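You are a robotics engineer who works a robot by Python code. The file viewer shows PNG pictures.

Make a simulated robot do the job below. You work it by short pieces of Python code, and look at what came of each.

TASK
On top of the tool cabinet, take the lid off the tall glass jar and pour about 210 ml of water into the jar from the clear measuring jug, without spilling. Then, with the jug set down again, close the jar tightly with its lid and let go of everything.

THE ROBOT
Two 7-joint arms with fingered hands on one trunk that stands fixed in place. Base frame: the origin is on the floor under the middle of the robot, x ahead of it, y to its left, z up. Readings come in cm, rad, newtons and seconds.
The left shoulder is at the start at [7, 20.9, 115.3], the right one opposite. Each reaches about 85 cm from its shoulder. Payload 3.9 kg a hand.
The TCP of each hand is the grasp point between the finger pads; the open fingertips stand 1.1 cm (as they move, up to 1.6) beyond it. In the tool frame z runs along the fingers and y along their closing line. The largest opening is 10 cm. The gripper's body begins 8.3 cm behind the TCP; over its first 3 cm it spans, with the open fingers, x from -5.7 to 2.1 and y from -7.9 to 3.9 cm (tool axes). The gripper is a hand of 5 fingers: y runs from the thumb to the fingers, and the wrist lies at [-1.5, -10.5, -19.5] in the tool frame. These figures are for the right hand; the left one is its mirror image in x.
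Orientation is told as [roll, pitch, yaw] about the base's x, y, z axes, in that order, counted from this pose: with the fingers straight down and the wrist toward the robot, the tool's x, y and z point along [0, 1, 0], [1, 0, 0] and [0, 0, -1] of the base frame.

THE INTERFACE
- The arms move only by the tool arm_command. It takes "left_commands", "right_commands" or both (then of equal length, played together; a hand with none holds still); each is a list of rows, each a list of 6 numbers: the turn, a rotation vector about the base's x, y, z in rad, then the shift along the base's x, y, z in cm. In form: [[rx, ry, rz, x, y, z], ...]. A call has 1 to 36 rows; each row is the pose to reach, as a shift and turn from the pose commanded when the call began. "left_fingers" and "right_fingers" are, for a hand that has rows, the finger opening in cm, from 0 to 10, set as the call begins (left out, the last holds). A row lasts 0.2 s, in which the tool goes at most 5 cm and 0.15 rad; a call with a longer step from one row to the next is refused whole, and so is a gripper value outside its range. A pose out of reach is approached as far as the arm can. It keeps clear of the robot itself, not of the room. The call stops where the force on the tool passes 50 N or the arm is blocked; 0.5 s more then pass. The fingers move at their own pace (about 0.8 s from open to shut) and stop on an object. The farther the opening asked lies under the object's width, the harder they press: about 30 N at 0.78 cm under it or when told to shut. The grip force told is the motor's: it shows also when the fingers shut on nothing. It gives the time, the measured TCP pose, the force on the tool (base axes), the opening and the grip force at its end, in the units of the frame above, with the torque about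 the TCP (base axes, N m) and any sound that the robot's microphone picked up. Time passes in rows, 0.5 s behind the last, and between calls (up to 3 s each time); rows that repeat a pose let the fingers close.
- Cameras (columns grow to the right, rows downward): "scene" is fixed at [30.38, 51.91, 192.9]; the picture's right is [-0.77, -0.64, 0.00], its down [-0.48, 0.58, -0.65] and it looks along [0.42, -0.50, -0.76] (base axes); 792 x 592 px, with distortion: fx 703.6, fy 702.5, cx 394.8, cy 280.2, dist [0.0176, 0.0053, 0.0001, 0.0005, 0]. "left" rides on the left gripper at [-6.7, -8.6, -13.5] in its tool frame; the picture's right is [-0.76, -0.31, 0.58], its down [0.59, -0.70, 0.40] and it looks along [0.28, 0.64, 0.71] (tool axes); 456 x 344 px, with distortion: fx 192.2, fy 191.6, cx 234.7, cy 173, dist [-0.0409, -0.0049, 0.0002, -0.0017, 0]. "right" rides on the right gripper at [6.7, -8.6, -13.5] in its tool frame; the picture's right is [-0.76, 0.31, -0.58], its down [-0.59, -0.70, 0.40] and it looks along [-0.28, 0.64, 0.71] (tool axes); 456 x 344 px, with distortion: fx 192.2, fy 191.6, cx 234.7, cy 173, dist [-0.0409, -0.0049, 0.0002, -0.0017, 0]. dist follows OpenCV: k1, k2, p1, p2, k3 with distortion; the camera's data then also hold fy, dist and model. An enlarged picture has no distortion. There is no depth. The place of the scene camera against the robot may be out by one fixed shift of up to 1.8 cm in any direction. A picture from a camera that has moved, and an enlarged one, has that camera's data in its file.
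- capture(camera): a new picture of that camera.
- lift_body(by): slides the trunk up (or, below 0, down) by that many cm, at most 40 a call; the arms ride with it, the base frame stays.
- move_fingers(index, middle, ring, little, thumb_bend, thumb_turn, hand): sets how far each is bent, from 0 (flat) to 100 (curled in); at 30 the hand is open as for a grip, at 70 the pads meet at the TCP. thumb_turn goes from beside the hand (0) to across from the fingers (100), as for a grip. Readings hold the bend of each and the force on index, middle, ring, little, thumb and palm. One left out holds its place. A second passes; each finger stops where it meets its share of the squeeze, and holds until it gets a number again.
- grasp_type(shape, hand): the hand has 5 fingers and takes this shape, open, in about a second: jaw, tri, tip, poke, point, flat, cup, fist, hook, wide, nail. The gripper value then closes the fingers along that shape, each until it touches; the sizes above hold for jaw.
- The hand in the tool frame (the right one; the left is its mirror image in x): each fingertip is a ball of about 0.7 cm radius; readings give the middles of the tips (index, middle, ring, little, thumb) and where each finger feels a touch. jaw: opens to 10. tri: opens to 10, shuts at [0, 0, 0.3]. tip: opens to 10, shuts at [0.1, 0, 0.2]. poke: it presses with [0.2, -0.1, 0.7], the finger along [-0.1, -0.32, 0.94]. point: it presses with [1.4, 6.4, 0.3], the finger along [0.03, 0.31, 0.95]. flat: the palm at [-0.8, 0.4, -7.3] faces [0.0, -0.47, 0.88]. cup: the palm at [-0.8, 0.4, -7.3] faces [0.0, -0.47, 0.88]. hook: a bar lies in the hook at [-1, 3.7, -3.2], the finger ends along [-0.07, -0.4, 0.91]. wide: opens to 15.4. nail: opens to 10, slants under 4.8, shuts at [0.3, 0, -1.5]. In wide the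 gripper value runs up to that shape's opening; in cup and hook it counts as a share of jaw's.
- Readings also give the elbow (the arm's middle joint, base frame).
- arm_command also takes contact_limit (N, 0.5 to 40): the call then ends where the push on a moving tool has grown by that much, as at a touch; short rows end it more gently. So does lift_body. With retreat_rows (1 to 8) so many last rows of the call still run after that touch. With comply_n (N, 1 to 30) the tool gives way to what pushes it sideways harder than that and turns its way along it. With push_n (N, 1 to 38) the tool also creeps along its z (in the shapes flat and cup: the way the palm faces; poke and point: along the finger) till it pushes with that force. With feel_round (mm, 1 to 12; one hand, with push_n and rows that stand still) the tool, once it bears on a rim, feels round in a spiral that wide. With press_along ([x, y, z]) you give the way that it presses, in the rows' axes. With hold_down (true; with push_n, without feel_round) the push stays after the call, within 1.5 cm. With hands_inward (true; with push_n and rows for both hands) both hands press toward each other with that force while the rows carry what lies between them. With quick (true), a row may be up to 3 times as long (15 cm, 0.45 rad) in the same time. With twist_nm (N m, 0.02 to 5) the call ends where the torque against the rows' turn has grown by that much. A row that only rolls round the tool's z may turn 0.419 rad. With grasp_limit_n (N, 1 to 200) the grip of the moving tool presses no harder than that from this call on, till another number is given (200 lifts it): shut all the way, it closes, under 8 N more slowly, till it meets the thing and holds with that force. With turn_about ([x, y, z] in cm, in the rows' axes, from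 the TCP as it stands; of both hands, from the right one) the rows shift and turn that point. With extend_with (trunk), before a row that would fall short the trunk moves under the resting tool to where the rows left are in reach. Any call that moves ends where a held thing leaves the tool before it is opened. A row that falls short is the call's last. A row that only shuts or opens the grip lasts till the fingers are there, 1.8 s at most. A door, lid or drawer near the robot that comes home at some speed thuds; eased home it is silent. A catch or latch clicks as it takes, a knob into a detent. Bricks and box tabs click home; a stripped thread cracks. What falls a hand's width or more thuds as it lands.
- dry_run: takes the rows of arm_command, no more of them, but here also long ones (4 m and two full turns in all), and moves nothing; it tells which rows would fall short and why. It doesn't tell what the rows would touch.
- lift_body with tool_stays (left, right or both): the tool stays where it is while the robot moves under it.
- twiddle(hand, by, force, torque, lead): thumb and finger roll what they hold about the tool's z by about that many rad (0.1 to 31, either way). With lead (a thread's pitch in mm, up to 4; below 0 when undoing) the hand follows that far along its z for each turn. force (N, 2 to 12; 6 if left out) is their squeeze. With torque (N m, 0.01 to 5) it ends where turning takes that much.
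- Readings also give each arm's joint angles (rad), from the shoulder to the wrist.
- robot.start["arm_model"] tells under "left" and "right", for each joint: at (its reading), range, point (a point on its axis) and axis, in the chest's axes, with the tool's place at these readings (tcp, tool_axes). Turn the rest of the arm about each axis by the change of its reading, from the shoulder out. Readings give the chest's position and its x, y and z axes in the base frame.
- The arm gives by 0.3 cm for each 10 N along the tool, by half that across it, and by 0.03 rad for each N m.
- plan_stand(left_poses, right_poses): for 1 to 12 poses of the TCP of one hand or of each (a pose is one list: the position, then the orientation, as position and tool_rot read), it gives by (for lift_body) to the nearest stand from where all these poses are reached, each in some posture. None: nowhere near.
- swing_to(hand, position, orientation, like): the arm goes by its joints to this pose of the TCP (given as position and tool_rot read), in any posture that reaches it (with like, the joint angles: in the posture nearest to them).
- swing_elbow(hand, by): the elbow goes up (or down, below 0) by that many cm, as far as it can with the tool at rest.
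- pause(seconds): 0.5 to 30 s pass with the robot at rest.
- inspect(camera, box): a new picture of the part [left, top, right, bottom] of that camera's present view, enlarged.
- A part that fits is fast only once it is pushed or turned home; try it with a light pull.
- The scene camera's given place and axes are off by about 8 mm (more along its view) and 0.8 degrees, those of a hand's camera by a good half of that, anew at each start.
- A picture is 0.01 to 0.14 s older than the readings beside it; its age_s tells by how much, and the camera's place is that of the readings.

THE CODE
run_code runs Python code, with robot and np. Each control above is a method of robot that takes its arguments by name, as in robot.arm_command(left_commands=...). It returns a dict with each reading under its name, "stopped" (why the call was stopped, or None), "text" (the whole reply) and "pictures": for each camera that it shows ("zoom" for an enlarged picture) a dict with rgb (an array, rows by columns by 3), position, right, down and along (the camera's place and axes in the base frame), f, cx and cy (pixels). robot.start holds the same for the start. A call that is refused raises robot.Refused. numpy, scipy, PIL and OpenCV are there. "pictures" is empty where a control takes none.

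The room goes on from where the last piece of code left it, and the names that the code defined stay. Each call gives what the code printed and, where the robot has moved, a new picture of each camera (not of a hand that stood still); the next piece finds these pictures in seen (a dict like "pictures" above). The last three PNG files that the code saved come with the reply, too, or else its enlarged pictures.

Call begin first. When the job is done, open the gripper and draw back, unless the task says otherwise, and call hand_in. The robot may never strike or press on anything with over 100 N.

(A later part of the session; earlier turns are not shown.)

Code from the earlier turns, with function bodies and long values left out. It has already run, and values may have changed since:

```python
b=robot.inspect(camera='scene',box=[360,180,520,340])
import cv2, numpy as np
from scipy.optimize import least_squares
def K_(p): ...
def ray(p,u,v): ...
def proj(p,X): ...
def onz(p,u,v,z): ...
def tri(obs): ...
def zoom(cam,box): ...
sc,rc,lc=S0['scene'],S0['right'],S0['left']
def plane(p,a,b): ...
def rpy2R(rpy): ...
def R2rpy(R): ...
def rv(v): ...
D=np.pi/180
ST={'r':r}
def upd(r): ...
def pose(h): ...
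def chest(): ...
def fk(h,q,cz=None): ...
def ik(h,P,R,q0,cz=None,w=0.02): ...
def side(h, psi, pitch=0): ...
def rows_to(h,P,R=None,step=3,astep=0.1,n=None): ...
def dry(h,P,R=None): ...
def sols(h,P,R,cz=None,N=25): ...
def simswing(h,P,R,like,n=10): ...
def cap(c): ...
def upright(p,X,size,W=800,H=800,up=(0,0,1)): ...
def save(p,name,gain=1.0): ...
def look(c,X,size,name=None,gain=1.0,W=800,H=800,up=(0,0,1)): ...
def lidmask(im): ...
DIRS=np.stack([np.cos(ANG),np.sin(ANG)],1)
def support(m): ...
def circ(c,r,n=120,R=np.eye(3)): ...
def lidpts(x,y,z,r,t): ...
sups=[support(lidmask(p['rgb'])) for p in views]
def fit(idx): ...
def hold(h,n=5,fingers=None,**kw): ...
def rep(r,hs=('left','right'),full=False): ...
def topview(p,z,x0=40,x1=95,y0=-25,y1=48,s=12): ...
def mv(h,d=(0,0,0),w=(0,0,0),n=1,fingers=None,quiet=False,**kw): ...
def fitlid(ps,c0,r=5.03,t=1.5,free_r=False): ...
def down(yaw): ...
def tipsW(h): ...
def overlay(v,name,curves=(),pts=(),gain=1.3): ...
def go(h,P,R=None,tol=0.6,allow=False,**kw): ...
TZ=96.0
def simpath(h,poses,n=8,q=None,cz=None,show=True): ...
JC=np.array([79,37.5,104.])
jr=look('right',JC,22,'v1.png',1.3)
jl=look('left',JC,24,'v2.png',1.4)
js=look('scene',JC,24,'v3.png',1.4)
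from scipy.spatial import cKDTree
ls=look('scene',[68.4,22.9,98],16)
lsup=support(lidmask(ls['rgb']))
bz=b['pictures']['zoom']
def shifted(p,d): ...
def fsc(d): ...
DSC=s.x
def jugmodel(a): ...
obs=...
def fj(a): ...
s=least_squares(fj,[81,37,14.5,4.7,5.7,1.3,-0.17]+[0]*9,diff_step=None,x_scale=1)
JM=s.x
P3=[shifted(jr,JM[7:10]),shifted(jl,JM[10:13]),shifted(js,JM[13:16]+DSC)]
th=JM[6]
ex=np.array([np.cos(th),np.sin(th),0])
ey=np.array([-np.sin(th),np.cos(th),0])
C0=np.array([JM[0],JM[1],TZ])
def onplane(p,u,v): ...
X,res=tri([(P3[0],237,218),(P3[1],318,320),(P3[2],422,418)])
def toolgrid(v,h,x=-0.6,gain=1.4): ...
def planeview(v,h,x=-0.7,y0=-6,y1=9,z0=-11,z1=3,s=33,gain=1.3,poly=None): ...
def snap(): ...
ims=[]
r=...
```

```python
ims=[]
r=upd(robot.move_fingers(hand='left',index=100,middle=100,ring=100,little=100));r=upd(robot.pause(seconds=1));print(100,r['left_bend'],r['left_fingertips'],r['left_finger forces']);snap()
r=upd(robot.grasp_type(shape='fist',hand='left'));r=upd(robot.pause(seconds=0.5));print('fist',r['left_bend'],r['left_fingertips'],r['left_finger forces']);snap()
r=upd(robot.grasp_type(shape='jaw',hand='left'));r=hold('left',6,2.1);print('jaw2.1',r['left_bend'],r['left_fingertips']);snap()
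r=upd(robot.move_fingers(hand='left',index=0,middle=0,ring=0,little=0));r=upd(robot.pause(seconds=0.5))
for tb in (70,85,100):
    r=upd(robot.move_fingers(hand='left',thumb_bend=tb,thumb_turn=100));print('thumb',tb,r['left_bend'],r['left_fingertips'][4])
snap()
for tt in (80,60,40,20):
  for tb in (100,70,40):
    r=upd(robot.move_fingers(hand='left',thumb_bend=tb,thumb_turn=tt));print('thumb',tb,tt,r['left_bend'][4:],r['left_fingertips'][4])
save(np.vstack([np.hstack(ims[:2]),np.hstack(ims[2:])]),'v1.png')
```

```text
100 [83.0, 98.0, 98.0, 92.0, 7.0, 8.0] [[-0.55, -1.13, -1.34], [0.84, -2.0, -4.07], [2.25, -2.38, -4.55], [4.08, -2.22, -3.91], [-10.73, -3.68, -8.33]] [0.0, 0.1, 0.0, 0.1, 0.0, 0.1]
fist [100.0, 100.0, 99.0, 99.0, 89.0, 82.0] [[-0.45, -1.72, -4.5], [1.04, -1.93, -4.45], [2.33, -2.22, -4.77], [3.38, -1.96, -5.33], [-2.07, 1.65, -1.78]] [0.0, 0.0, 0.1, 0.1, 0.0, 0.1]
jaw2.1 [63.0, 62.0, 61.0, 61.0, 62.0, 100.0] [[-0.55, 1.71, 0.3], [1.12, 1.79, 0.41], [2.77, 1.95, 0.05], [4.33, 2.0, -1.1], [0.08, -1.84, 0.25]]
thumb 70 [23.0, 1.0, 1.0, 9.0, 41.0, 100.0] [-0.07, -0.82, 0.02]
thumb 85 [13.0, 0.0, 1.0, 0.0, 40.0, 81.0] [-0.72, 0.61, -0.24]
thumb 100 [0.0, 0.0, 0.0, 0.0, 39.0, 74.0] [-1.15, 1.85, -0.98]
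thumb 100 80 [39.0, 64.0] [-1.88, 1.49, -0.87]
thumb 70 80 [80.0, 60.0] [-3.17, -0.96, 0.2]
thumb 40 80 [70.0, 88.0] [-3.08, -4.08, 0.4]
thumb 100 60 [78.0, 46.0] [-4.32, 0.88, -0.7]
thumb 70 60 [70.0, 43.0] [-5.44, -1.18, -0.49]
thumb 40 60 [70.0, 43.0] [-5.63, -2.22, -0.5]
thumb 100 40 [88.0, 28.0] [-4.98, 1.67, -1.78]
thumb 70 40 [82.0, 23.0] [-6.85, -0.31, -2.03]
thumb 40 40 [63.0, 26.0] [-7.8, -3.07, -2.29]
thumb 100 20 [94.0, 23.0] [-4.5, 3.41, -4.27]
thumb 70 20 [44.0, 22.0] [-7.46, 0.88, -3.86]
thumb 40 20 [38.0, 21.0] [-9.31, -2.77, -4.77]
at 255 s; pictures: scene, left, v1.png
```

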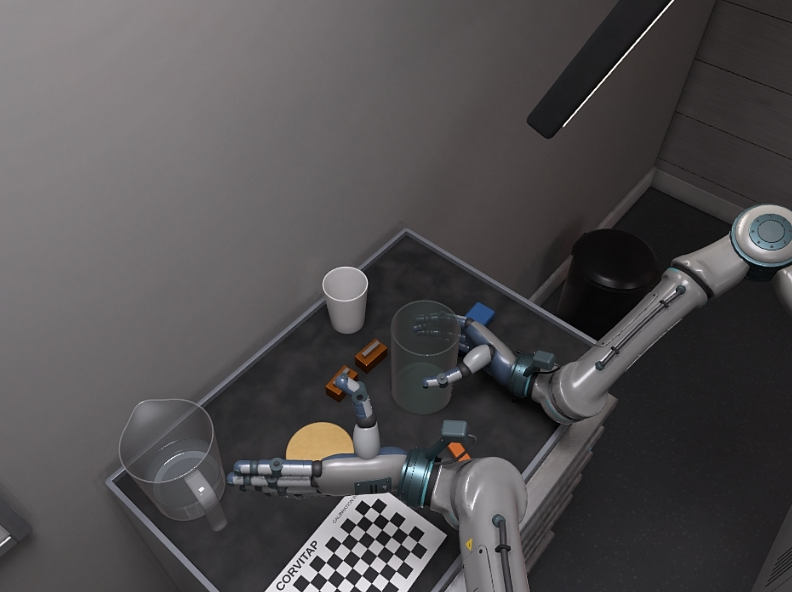

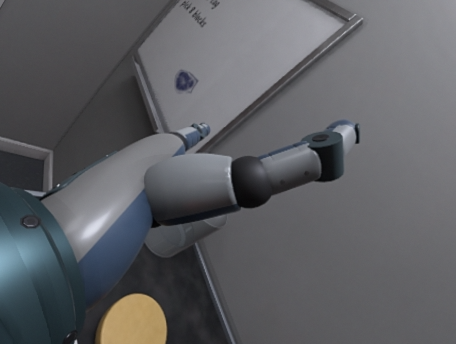

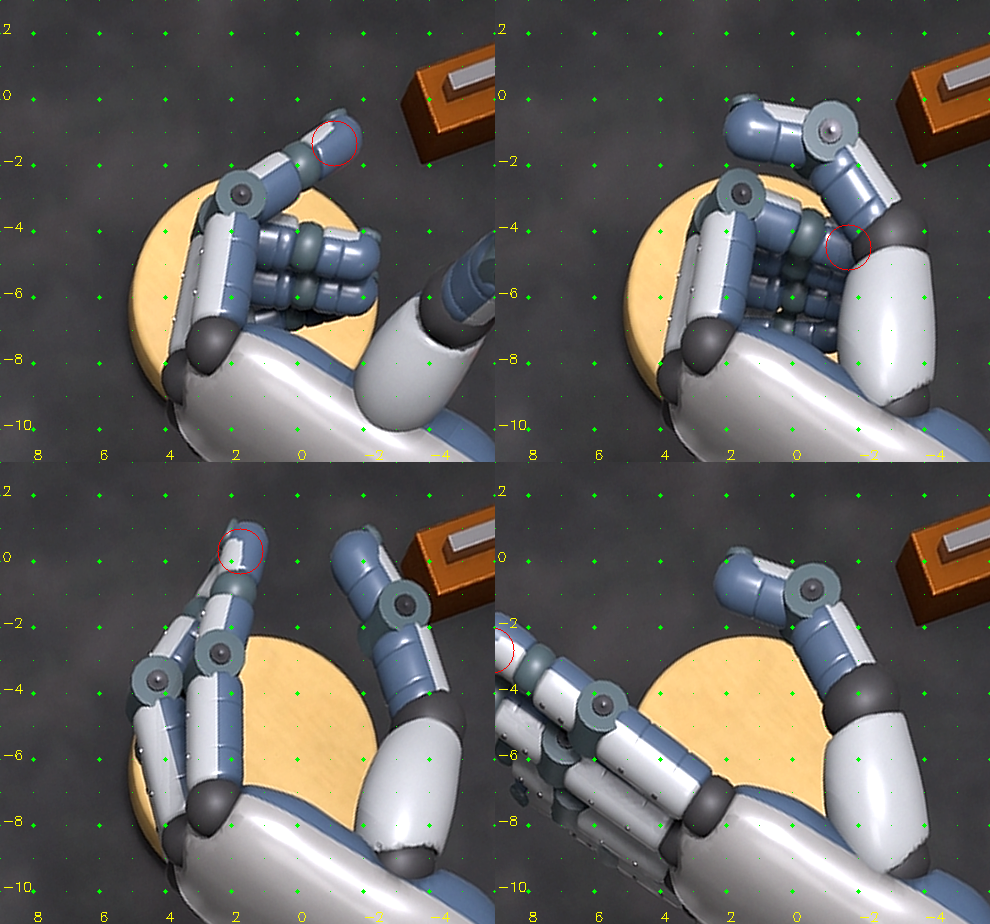

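```python
r=upd(robot.grasp_type(shape='jaw',hand='left'));r=hold('left',5,5.5,grasp_limit_n=30)
PH=C0-9.33*ex+[0,0,10.2]; RH=side('left',th/D,0);print(PH)
r=go('left',PH-7*ex+[0,0,8],RH,step=2)
r=go('left',PH-5*ex,RH,step=1,contact_limit=4);rep(r,('left',),True)
def handlepts(C,e1,e2,e3):
    out=[]
    for s in(-1.075,1.075):out.append(np.array([C-9.33*e1+s*e2+h*e3 for h in np.linspace(3,11.5,40)]))
    return out
def jugcurves(C,e1,e2,e3):
    t=np.linspace(-np.pi,np.pi,150);rr=5.9+1.16*np.exp(-(t/0.33)**2)
    rim=C+np.outer(rr*np.cos(t),e1)+np.outer(rr*np.sin(t),e2)+14.39*e3
    bot=C+np.outer(5.06*np.cos(t),e1)+np.outer(5.06*np.sin(t),e2)+0.1*e3
    return [rim,bot]+handlepts(C,e1,e2,e3)
ez=np.array([0,0,1.])
vl=look('left',PH,16);overlay(vl,'v1.png',jugcurves(C0,ex,ey,ez),tipsW('left'),1.5)
vs=look('scene',PH-DSC,20);overlay(shifted(vs,DSC),'v2.png',jugcurves(C0,ex,ey,ez),tipsW('left'),1.4)
vr=look('right',PH,22);overlay(vr,'v3.png',jugcurves(C0,ex,ey,ez),tipsW('left'),1.5)
```

```text
[ 70.87  39.55 106.2 ]
left P [64.06, 40.8, 114.35] rot [-1.57, -0.001, 1.393] F [-0.4, -0.2, 0.8] T [-0.04, -0.01, 0.01] w 5.48 gf 0.1 mean None
left P [65.91, 40.45, 106.14] rot [-1.572, -0.001, 1.393] F [-0.5, 0.2, -0.6] T [0.01, 0.03, 0.0] w 5.48 gf 0.0 mean None
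left P [65.91, 40.45, 106.14] rot [-1.572, -0.001, 1.393] F [-0.5, 0.2, -0.6] T [0.01, 0.03, 0.0] w 5.48 gf 0.0 mean None
   q [2.11, 1.236, 0.637, 1.901, -0.579, 1.299, 0.145] elb [17.56, 47.83, 119.12] bend [48.0, 48.0, 48.0, 48.0, 49.0, 100.0] ff [0.0, 0.0, 0.0, 0.1, 0.0, 0.0] 
   tips [[-0.57, 3.35, 0.37], [1.14, 3.44, 0.46], [2.71, 3.52, 0.05], [4.31, 3.56, -1.33], [0.01, -3.47, 0.33]] []
at 264 s; pictures: scene, left, v1.png, v2.png, v3.png
```

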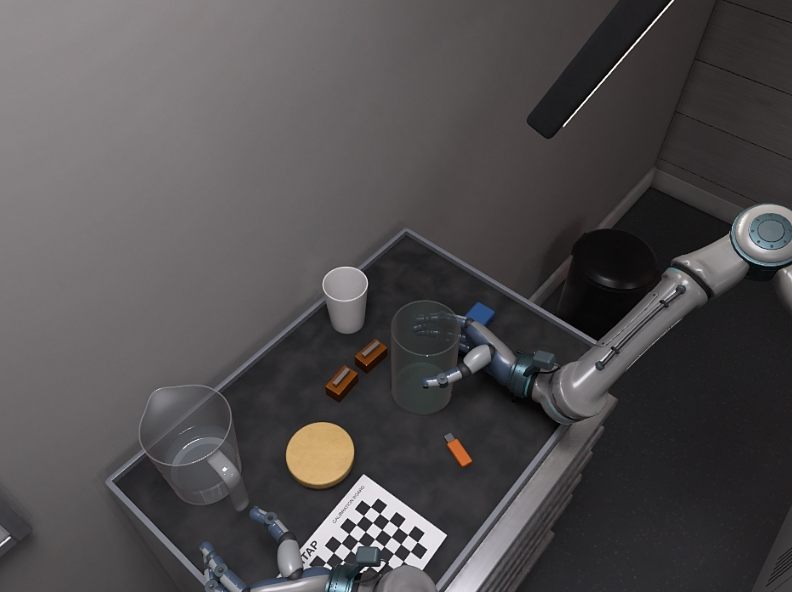

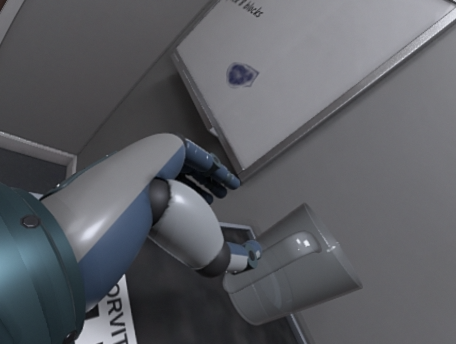

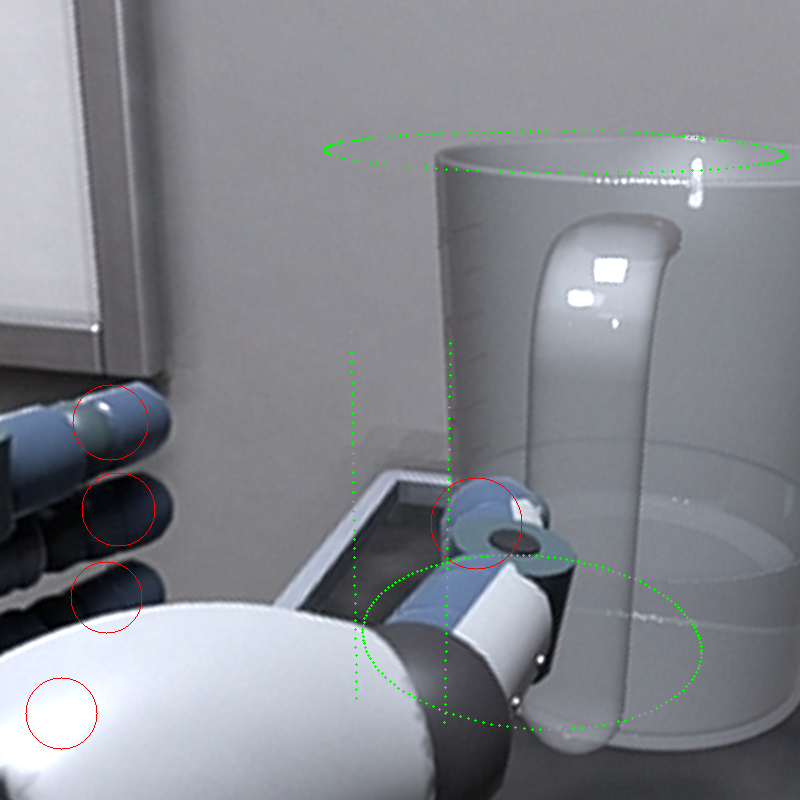

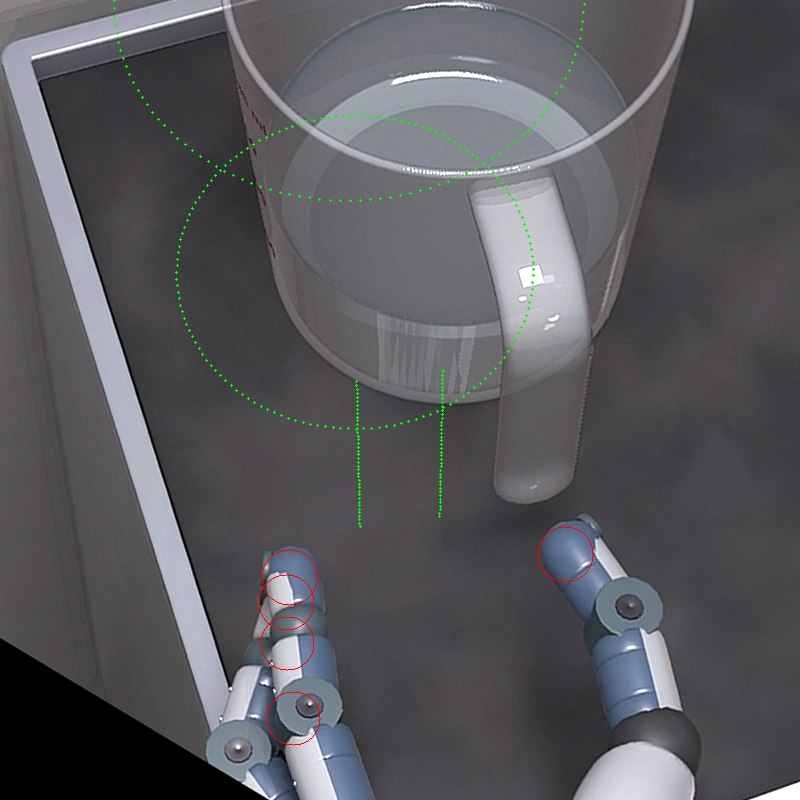

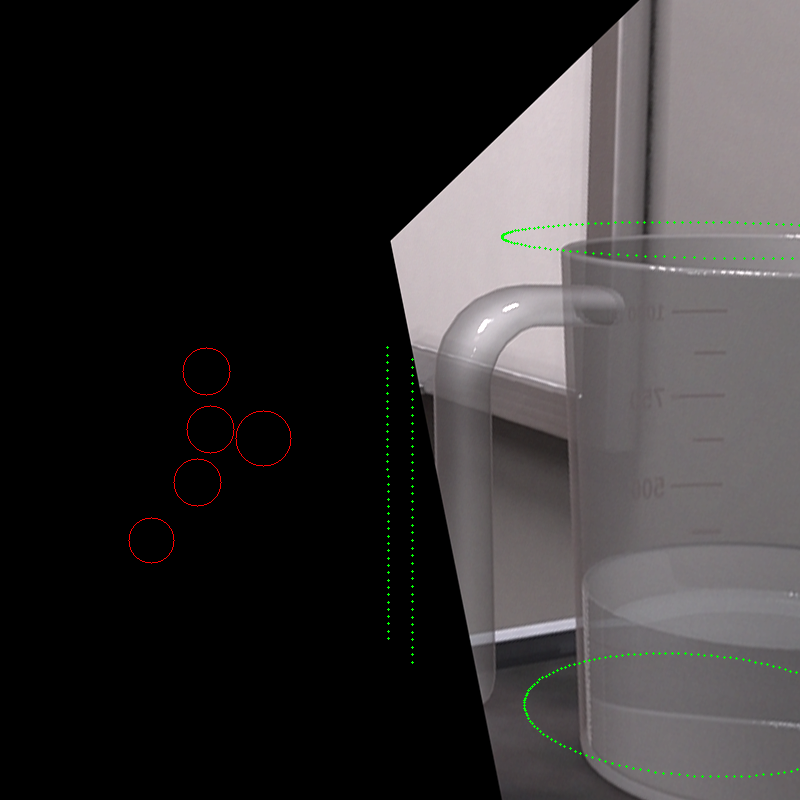

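```python
r=upd(robot.pause(seconds=2));rep(r)
p=cap('scene');d=np.abs(p['rgb'].astype(int)-sc['rgb'].astype(int)).max(2)
save(np.clip(np.dstack([d,d,d])*4,0,255),'v1.png')
js2=look('scene',np.array([79,35.5,104.])-DSC,24,'v2.png',1.4);jl2=look('left',[79,35.5,104.],24,'v3.png',1.4)
```

```text
left P [65.93, 40.44, 106.14] rot [-1.576, 0.005, 1.392] F [-0.7, -0.4, -1.1] T [-0.01, 0.0, -0.02] w 5.48 gf 0.1 mean [0.11, -0.26, 0.04]
right P [64.33, 4.0, 106.4] rot [1.47, -0.004, -0.723] F [-0.7, -1.1, -1.2] T [-0.1, -0.05, -0.01] w 10.33 gf 29.5 mean [0.03, -0.25, -1.05]
at 266 s; pictures: scene, v1.png, v2.png, v3.png
```

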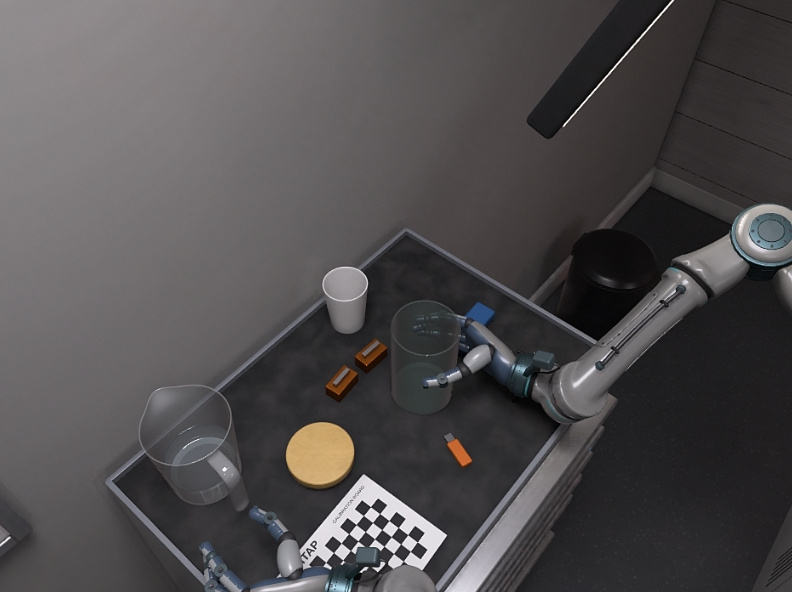

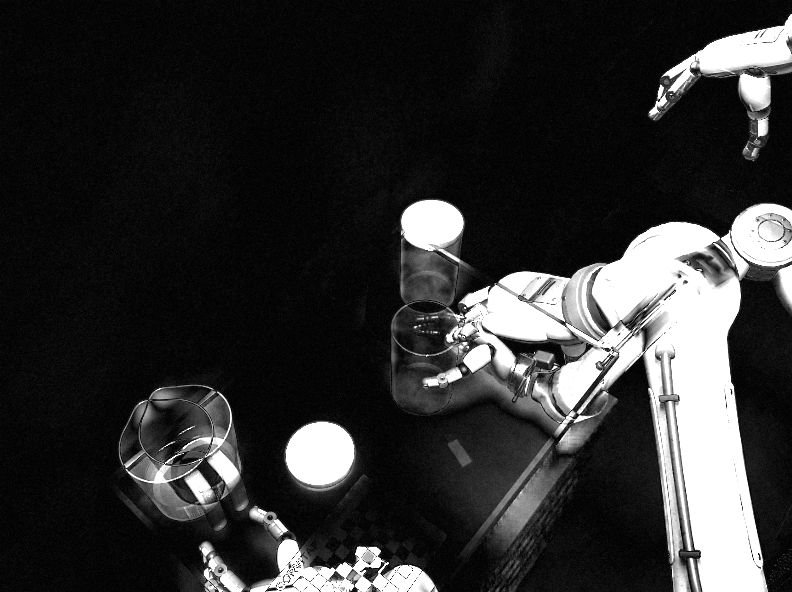

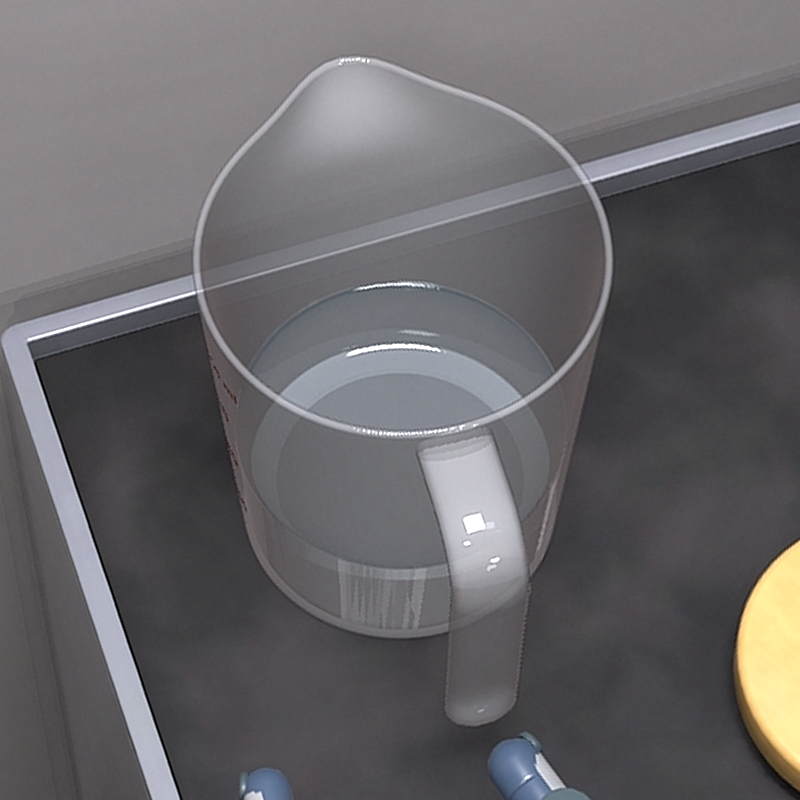

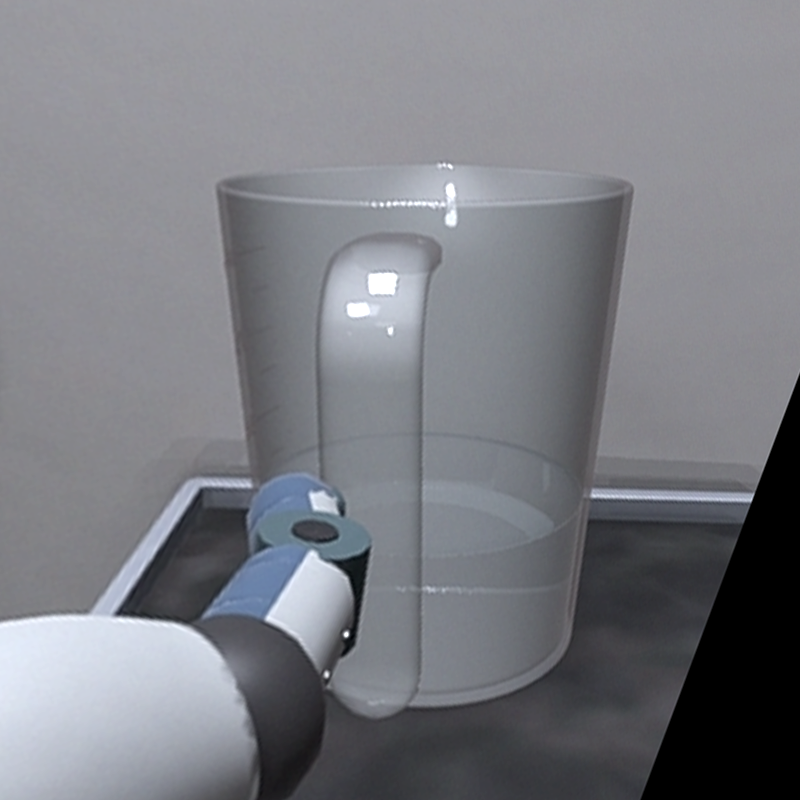

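```python
obs2=[(shifted(js2,DSC+JM[13:16]),[(196,265),(611,258),(400,435),(265,390),(545,388),(235,160),(545,132)],[(400,637),(290,602)],(352,60)),
      (shifted(jl2,JM[10:13]),[(218,187),(633,188),(420,205),(445,166)],[(440,707),(570,640)],None)]
def fj2(a):
    full=np.r_[a[0],a[1],JM[2:6],a[2]];rim,bot,tip=jugmodel(full);out=[]
    for p,rp,bp,tp in obs2:
        k=np.linalg.norm(p['position']-JC)/p['f']
        out+=list(cKDTree(proj(p,rim)).query(rp)[0]*k)+list(cKDTree(proj(p,bot)).query(bp)[0]*k)
        if tp:out+=list((proj(p,tip)[0]-tp)*k)
    e1=np.array([np.cos(a[2]),np.sin(a[2]),0]);C=np.array([a[0],a[1],TZ])
    p=obs2[0][0];out.append(3*(proj(p,C-9.3*e1+[0,0,4.5])[0,0]-483)*np.linalg.norm(p['position']-JC)/p['f'])
    p=obs2[1][0];out.append(3*(proj(p,C-9.35*e1+[0,0,10.2])[0,0]-370)*20/p['f'])
    return np.array(out)
s=least_squares(fj2,[80,35,-0.08]);print(s.x,s.fun)
th=s.x[2];ex=np.array([np.cos(th),np.sin(th),0]);ey=np.array([-np.sin(th),np.cos(th),0]);C1=np.array([s.x[0],s.x[1],TZ])
PH=C1-9.33*ex+[0,0,10.2]; RH=side('left',th/D,0);print(PH)
r=go('left',PH-4.5*ex,RH,step=0.7,contact_limit=3)
r=go('left',PH-0.1*ex,RH,step=0.4,contact_limit=3)
r=hold('left',4,3.6);rep(r,('left',),True)
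vl=look('left',PH,12);overlay(vl,'v1.png',jugcurves(C1,ex,ey,ez),tipsW('left'),1.5)
vs=look('scene',PH-DSC,14);overlay(shifted(vs,DSC),'v2.png',jugcurves(C1,ex,ey,ez),tipsW('left'),1.4)
vr=look('right',PH,16);overlay(vr,'v3.png',jugcurves(C1,ex,ey,ez),tipsW('left'),1.5)
```

```text
[79.93 34.83 -0.09] [ 0.08  0.03  0.02  0.04  0.03  0.04  0.03  0.07  0.14 -0.15  0.04  0.01  0.1   0.16  0.06  0.15  0.06 -0.15  0.1 ]
[ 70.64  35.7  106.2 ]
left P [66.19, 36.07, 106.22] rot [-1.572, -0.002, 1.481] F [0.0, 0.4, -0.8] T [0.01, 0.0, 0.03] w 5.48 gf 0.0 mean None
left P [70.38, 35.71, 106.32] rot [-1.572, -0.002, 1.479] F [0.0, -0.1, -0.4] T [0.0, 0.02, 0.01] w 5.48 gf 0.0 mean None
left P [70.36, 35.73, 106.3] rot [-1.572, -0.002, 1.479] F [-0.3, 0.5, -0.2] T [0.05, 0.0, -0.02] w 3.59 gf 0.1 mean [0.27, 0.06, 0.27]
   q [1.995, 0.925, 0.721, 1.747, -0.436, 1.504, 0.119] elb [25.3, 42.6, 121.07] bend [55.0, 55.0, 56.0, 55.0, 56.0, 100.0] ff [0.0, 0.1, 0.0, 0.0, 0.1, 0.0] 
   tips [[-0.6, 2.47, 0.38], [1.08, 2.54, 0.44], [2.71, 2.49, 0.11], [4.34, 2.69, -1.17], [-0.01, -2.62, 0.27]] []
at 273 s; pictures: scene, left, v1.png, v2.png, v3.png
```

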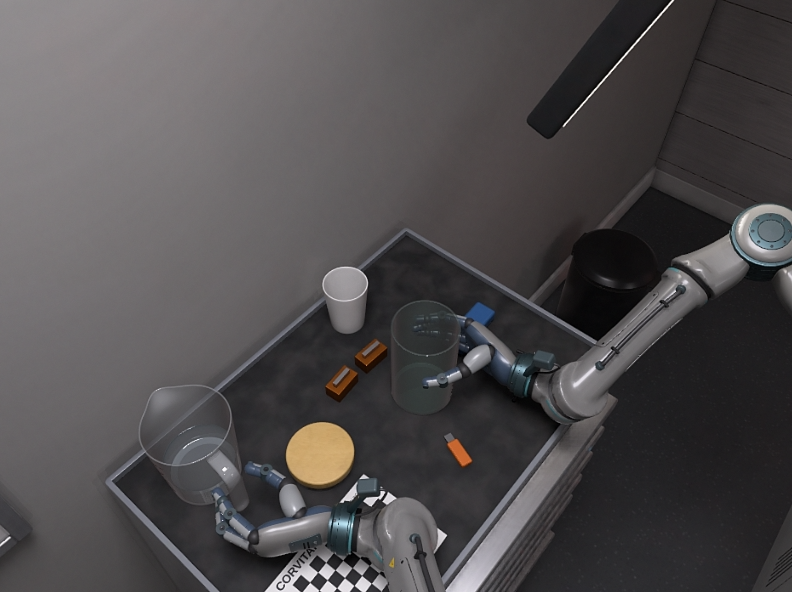

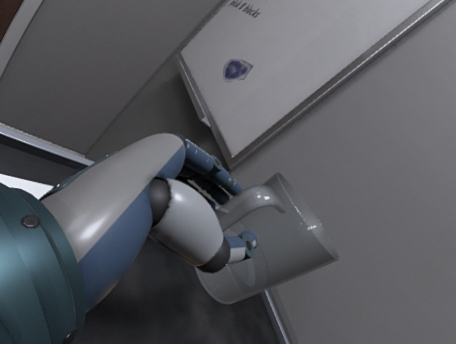

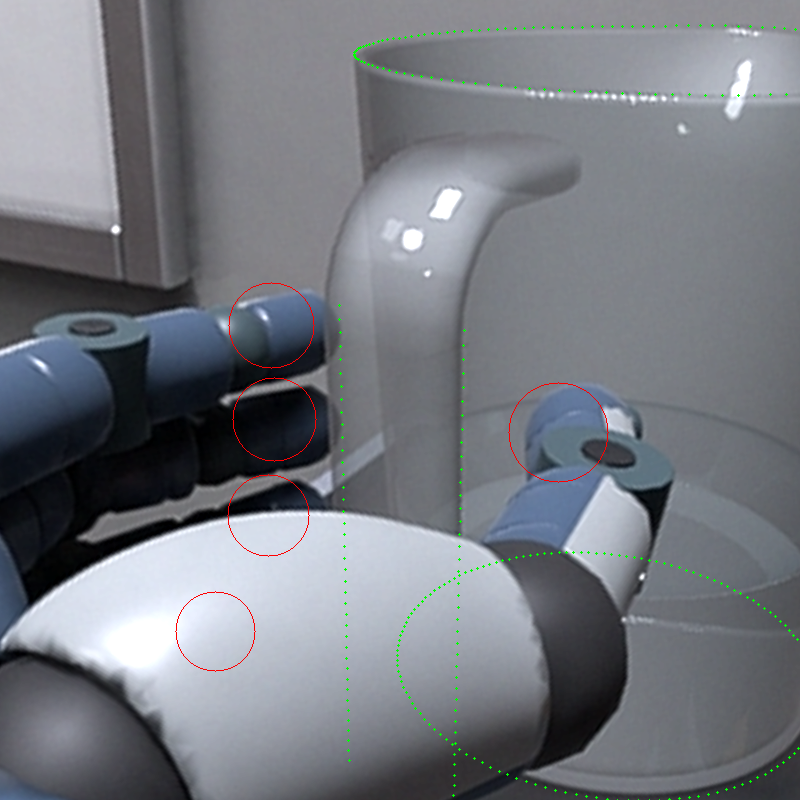

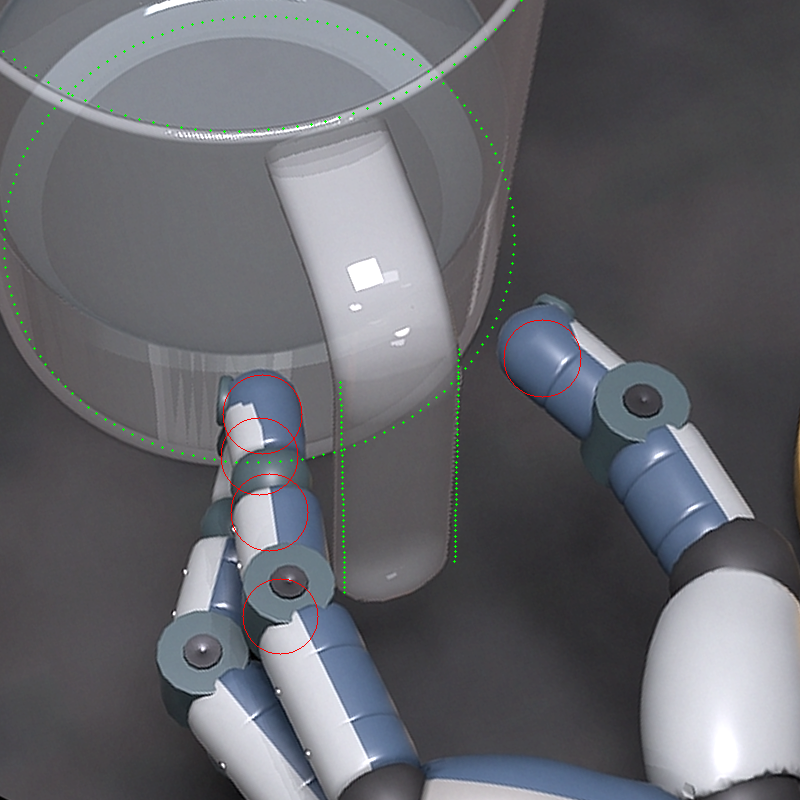

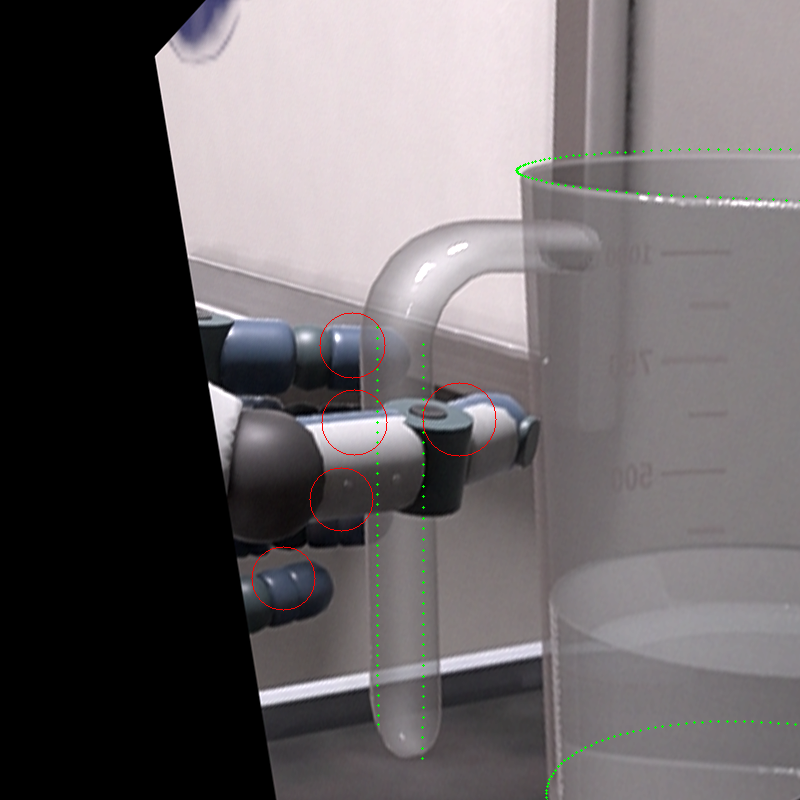

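```python
r=hold('left',8,0,grasp_limit_n=5);rep(r,('left',),True)
r=hold('left',5,0,grasp_limit_n=15);rep(r,('left',),True)
r=hold('left',5,0,grasp_limit_n=30);rep(r,('left',),True)
vl=look('left',PH,12,'v1.png',1.5)
vs=look('scene',PH-DSC,14,'v2.png',1.4)
vr=look('right',PH,16,'v3.png',1.5)
```

```text
left P [70.5, 35.72, 106.25] rot [-1.566, 0.002, 1.478] F [0.2, -1.2, 1.1] T [0.05, -0.05, 0.01] w 1.47 gf 4.8 mean [0.4, -0.07, 0.18]
   q [1.997, 0.929, 0.723, 1.749, -0.426, 1.497, 0.115] elb [25.0, 43.05, 121.04] bend [63.0, 65.0, 63.0, 69.0, 64.0, 100.0] ff [2.2, 1.5, 0.6, 0.1, 4.2, 0.1] 
   tips [[-0.56, 1.5, 0.42], [1.15, 1.4, 0.42], [2.64, 1.57, -0.02], [4.3, 1.15, -1.05], [0.01, -1.67, 0.32]] ['left_touch: [[-0.59, 0.99, -0.17], [1.15, 0.96, -0.09], [2.77, 0.99, -0.13], -, [-0.01, -1.16, -0.1]]']
left P [70.51, 35.75, 106.25] rot [-1.564, 0.002, 1.481] F [0.9, 0.3, 0.9] T [0.08, 0.03, 0.04] w 1.47 gf 15.4 mean [1.23, -0.21, 0.66]
   q [1.997, 0.929, 0.723, 1.747, -0.426, 1.497, 0.115] elb [24.84, 42.69, 121.34] bend [66.0, 66.0, 64.0, 69.0, 64.0, 100.0] ff [7.1, 3.5, 1.6, 0.3, 11.6, 0.0] 
   tips [[-0.61, 1.46, 0.3], [1.13, 1.23, 0.37], [2.77, 1.55, 0.02], [4.3, 1.15, -1.05], [-0.02, -1.45, 0.22]] ['left_touch: [[-0.62, 0.89, -0.27], [1.12, 1.08, -0.22], [2.8, 1.12, -0.14], -, [0.0, -1.23, -0.24]]']
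left P [70.51, 35.74, 106.28] rot [-1.566, -0.001, 1.48] F [0.7, -0.5, 2.2] T [0.15, 0.0, 0.05] w 1.16 gf 30.5 mean [1.13, 0.73, 1.74]
   q [1.998, 0.927, 0.721, 1.747, -0.428, 1.499, 0.113] elb [24.84, 42.69, 121.34] bend [67.0, 68.0, 65.0, 70.0, 65.0, 100.0] ff [17.1, 6.4, 3.2, 1.5, 25.8, 0.1] 
   tips [[-0.32, 1.19, 0.28], [1.07, 1.1, 0.32], [2.81, 1.47, -0.15], [4.23, 1.01, -1.21], [0.0, -1.45, 0.16]] ['left_touch: [[-0.33, 1.01, -0.46], [1.11, 0.96, -0.37], [2.74, 1.01, -0.32], [4.28, 0.62, -0.76], [-0.03, -1.18, -0.38]]']
at 277 s; pictures: scene, left, v1.png, v2.png, v3.png
```

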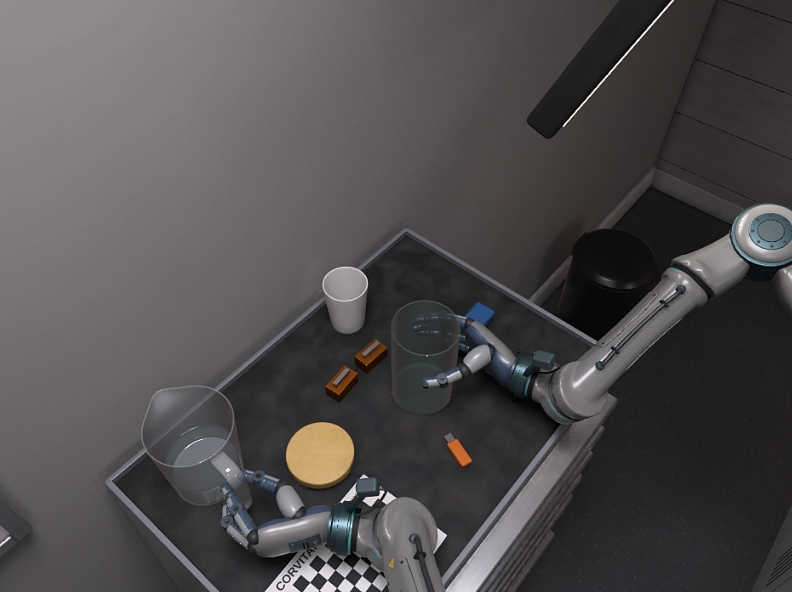

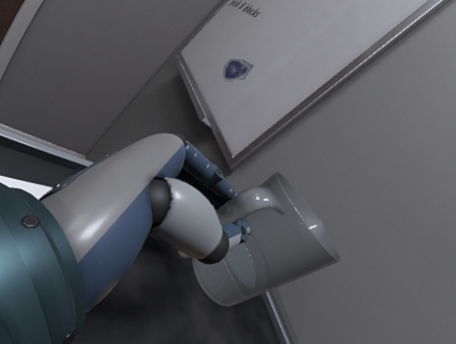

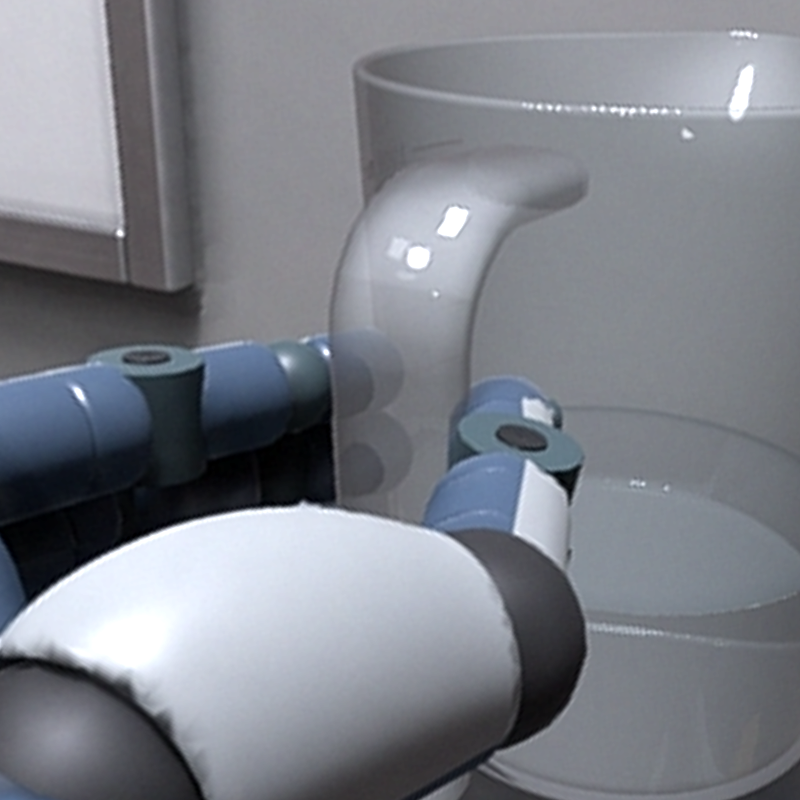

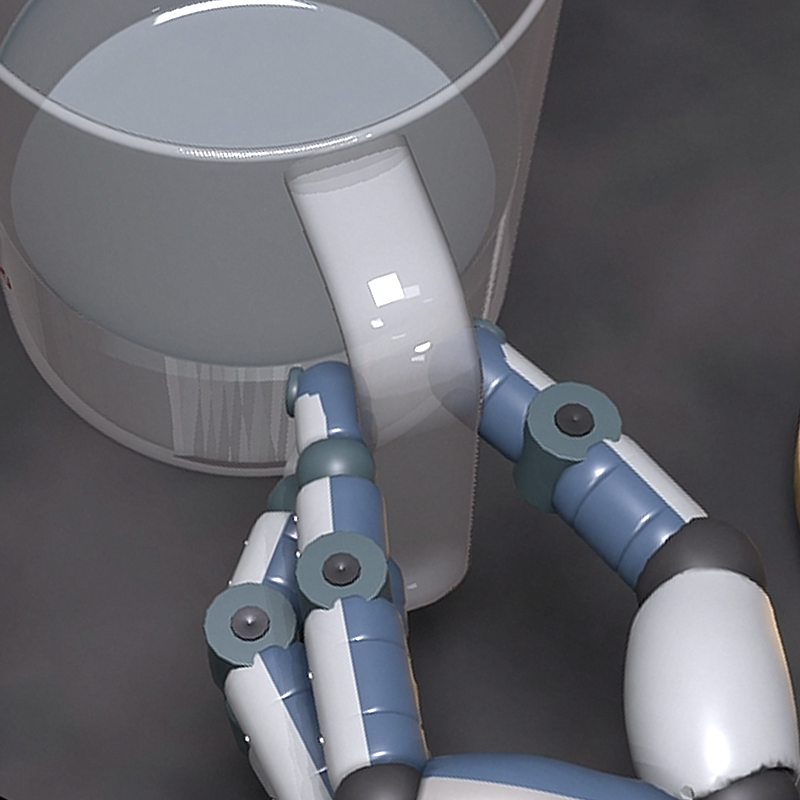

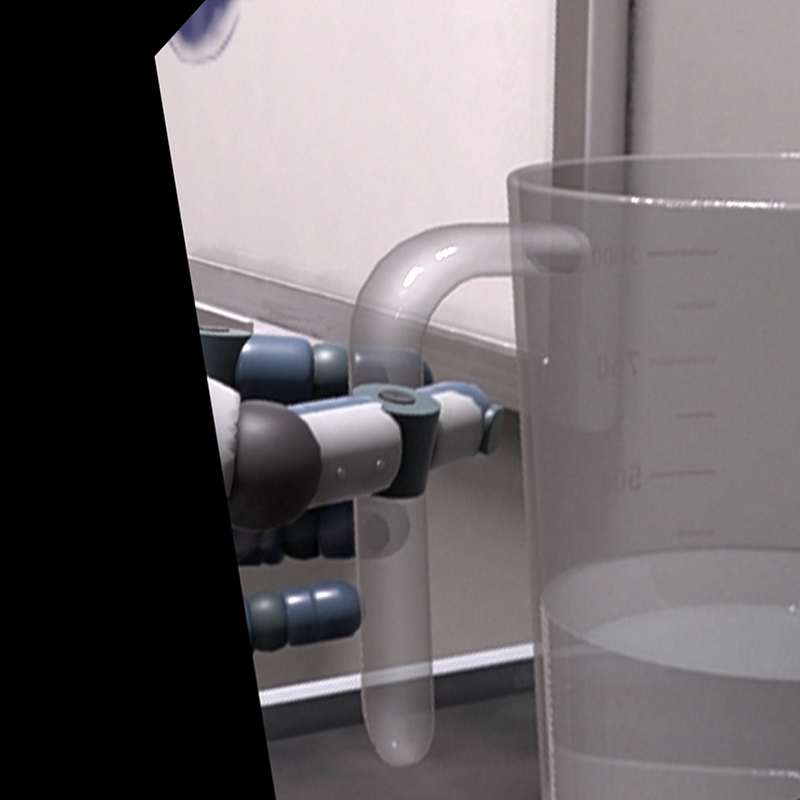

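```python
PG,RG=pose('left')
def lz(): return zoom('left',[170,140,370,320])
ref=lz()
for i in range(4):
    r=mv('left',[0,0,0.4],n=3,quiet=True);r=upd(robot.pause(seconds=1.5));rep(r,('left',),True)
now=lz()
def cmp(a,b,name):
    ga=a['rgb'].mean(2)*1.5;gb=b['rgb'].mean(2)*1.5
    save(cv2.resize(np.dstack([ga,gb,gb]),None,fx=2,fy=2,interpolation=cv2.INTER_CUBIC),name)
cmp(ref,now,'v1.png')
vr=look('right',C1+[-2,0,8],24,'v3.png',1.5)
```

```text
left P [70.49, 35.69, 106.48] rot [-1.562, 0.001, 1.478] F [0.3, 1.1, -2.5] T [0.12, 0.09, 0.05] w 1.15 gf 30.7 mean [0.42, 0.36, -2.43]
   q [2.005, 0.93, 0.723, 1.751, -0.417, 1.496, 0.105] elb [25.08, 42.81, 121.42] bend [67.0, 68.0, 65.0, 70.0, 65.0, 100.0] ff [17.3, 6.4, 2.3, 2.7, 26.1, 0.1] 
   tips [[-0.32, 1.19, 0.28], [1.07, 1.1, 0.32], [2.85, 1.36, 0.08], [4.37, 1.09, -1.2], [0.07, -1.28, 0.24]] ['left_touch: [[-0.43, 0.97, -0.5], [1.12, 0.96, -0.49], [2.73, 1.01, -0.38], [4.4, 0.72, -0.82], [0.09, -1.18, -0.38]]']
left P [70.54, 35.83, 106.93] rot [-1.557, 0.002, 1.479] F [-0.9, -0.8, -3.5] T [0.08, 0.17, 0.01] w 1.14 gf 30.3 mean [0.33, -0.12, -3.12]
   q [2.016, 0.934, 0.724, 1.758, -0.408, 1.492, 0.094] elb [24.77, 43.07, 121.53] bend [67.0, 68.0, 65.0, 69.0, 65.0, 100.0] ff [17.7, 6.8, 2.5, 4.0, 25.5, 0.0] 
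   tips [[-0.34, 1.15, 0.28], [1.2, 1.11, 0.3], [2.85, 1.36, 0.08], [4.37, 1.09, -1.2], [0.07, -1.28, 0.24]] ['left_touch: [[-0.41, 0.96, -0.45], [1.2, 1.01, -0.42], [2.82, 1.08, -0.39], [4.43, 0.92, -0.82], [0.14, -1.2, -0.52]]']
left P [70.46, 35.86, 107.34] rot [-1.565, -0.002, 1.481] F [0.7, 0.0, -2.9] T [0.22, -0.02, 0.13] w 0.01 gf 29.9 mean [0.54, 0.85, -3.1]
   q [2.023, 0.935, 0.724, 1.758, -0.408, 1.494, 0.089] elb [24.94, 43.02, 121.79] bend [71.0, 71.0, 70.0, 68.0, 73.0, 100.0] ff [18.6, 0.4, 1.2, 4.4, 11.4, 0.0] 
   tips [[-0.48, 0.6, 0.12], [0.97, 0.28, 0.31], [2.88, 0.88, -0.22], [4.41, 1.09, -1.16], [0.13, -0.31, 0.02]] ['left_touch: [[-0.46, 0.41, -0.53], [0.62, 0.78, -1.03], [2.9, 0.53, -0.8], [4.47, 0.72, -1.14], [-0.05, -1.03, -2.08]]']
left P [70.55, 35.65, 107.74] rot [-1.562, -0.008, 1.482] F [1.2, 0.5, -5.0] T [0.34, -0.01, 0.04] w 0.01 gf 30.0 mean [0.81, 0.38, -4.4]
   q [2.032, 0.935, 0.724, 1.759, -0.405, 1.492, 0.079] elb [24.76, 43.28, 121.92] bend [72.0, 72.0, 71.0, 69.0, 71.0, 100.0] ff [2.6, 0.0, 1.7, 6.5, 9.5, 0.1] 
   tips [[-0.57, 0.38, 0.18], [0.74, 0.18, 0.32], [2.75, 0.56, -0.13], [4.29, 0.98, -1.1], [-0.1, -0.34, 0.05]] ['left_touch: [[-0.56, 0.45, -1.34], -, [2.73, 0.51, -0.89], [4.33, 0.57, -1.23], [-0.11, -0.94, -1.92]]']
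at 287 s; pictures: scene, left, v1.png, v3.png
```

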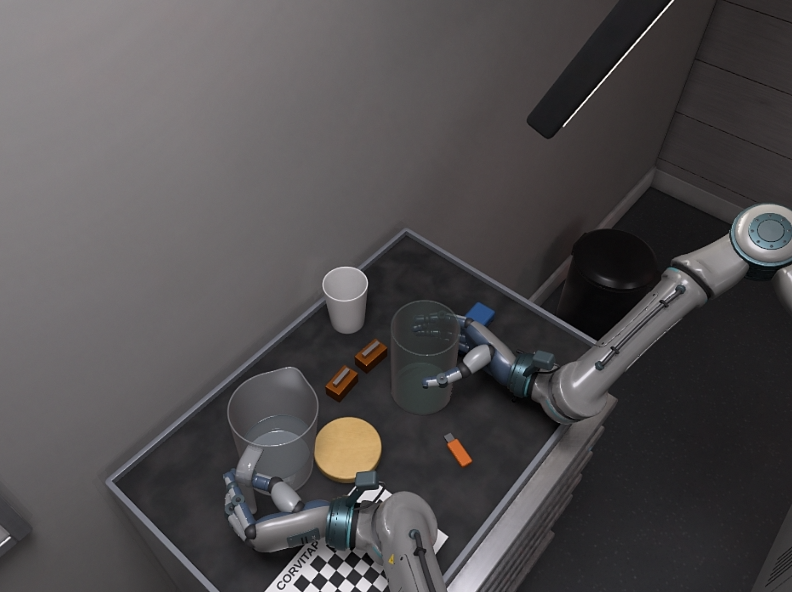

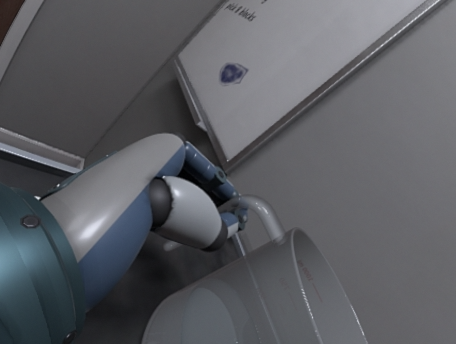

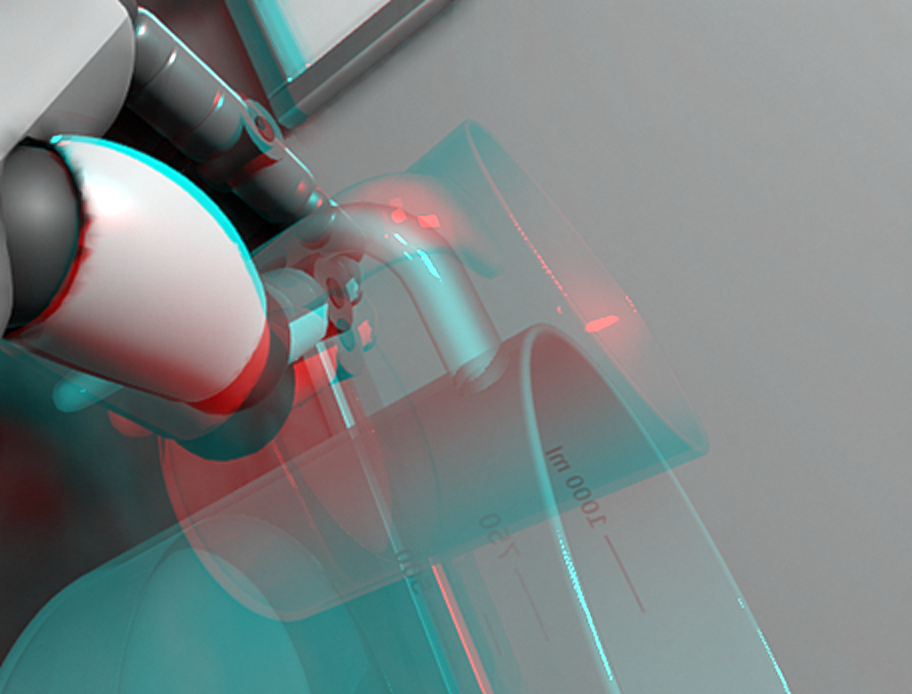

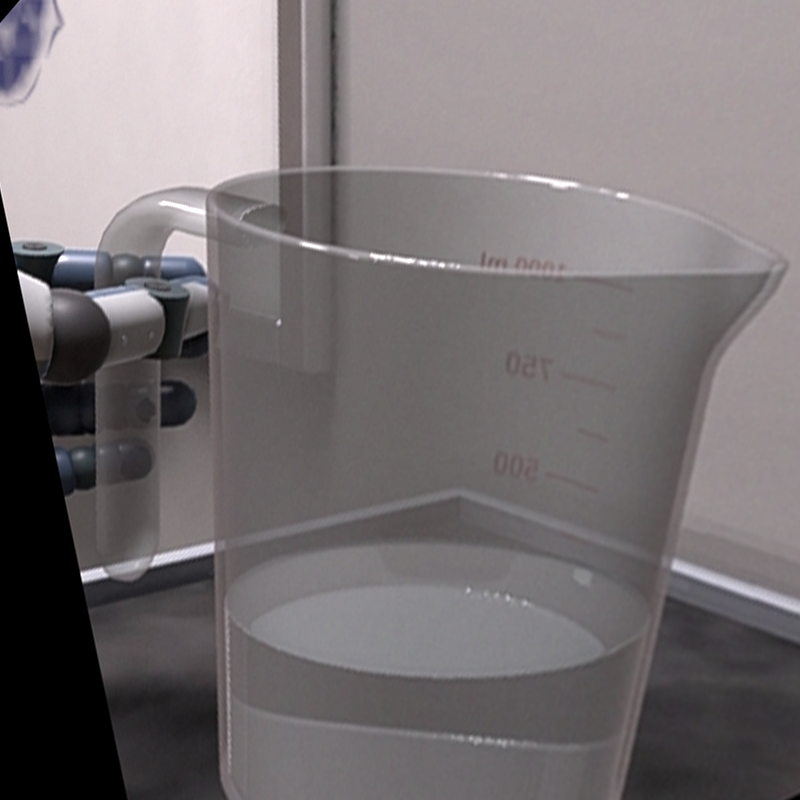

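```python
r=upd(robot.pause(seconds=4));rep(r,('left',),True)
js3=look('scene',np.array([73,26,103.])-DSC,32,'v1.png',1.5)
jr3=look('right',[73,26,103.],26,'v2.png',1.5)
p=cap('scene');save(topview(shifted(p,DSC),96.0),'v3.png')
```

```text
left P [70.52, 35.66, 107.78] rot [-1.565, -0.004, 1.48] F [1.0, 0.5, -3.2] T [0.27, 0.02, 0.05] w 0.01 gf 30.6 mean [0.25, 0.15, -4.1]
   q [2.032, 0.937, 0.724, 1.759, -0.403, 1.489, 0.082] elb [24.76, 43.28, 121.92] bend [72.0, 73.0, 72.0, 70.0, 71.0, 100.0] ff [2.8, 1.0, 0.5, 6.8, 7.6, 0.0] 
   tips [[-0.57, 0.38, 0.18], [1.19, -0.03, 0.2], [2.69, 0.5, -0.15], [4.29, 0.7, -1.2], [0.1, -0.18, 0.1]] ['left_touch: [[-0.74, 0.33, -1.29], [1.31, 0.34, -1.19], [2.71, 0.43, -1.1], [4.29, 0.48, -1.38], [-0.03, -0.87, -1.93]]']
at 291 s; pictures: scene, v1.png, v2.png, v3.png
```

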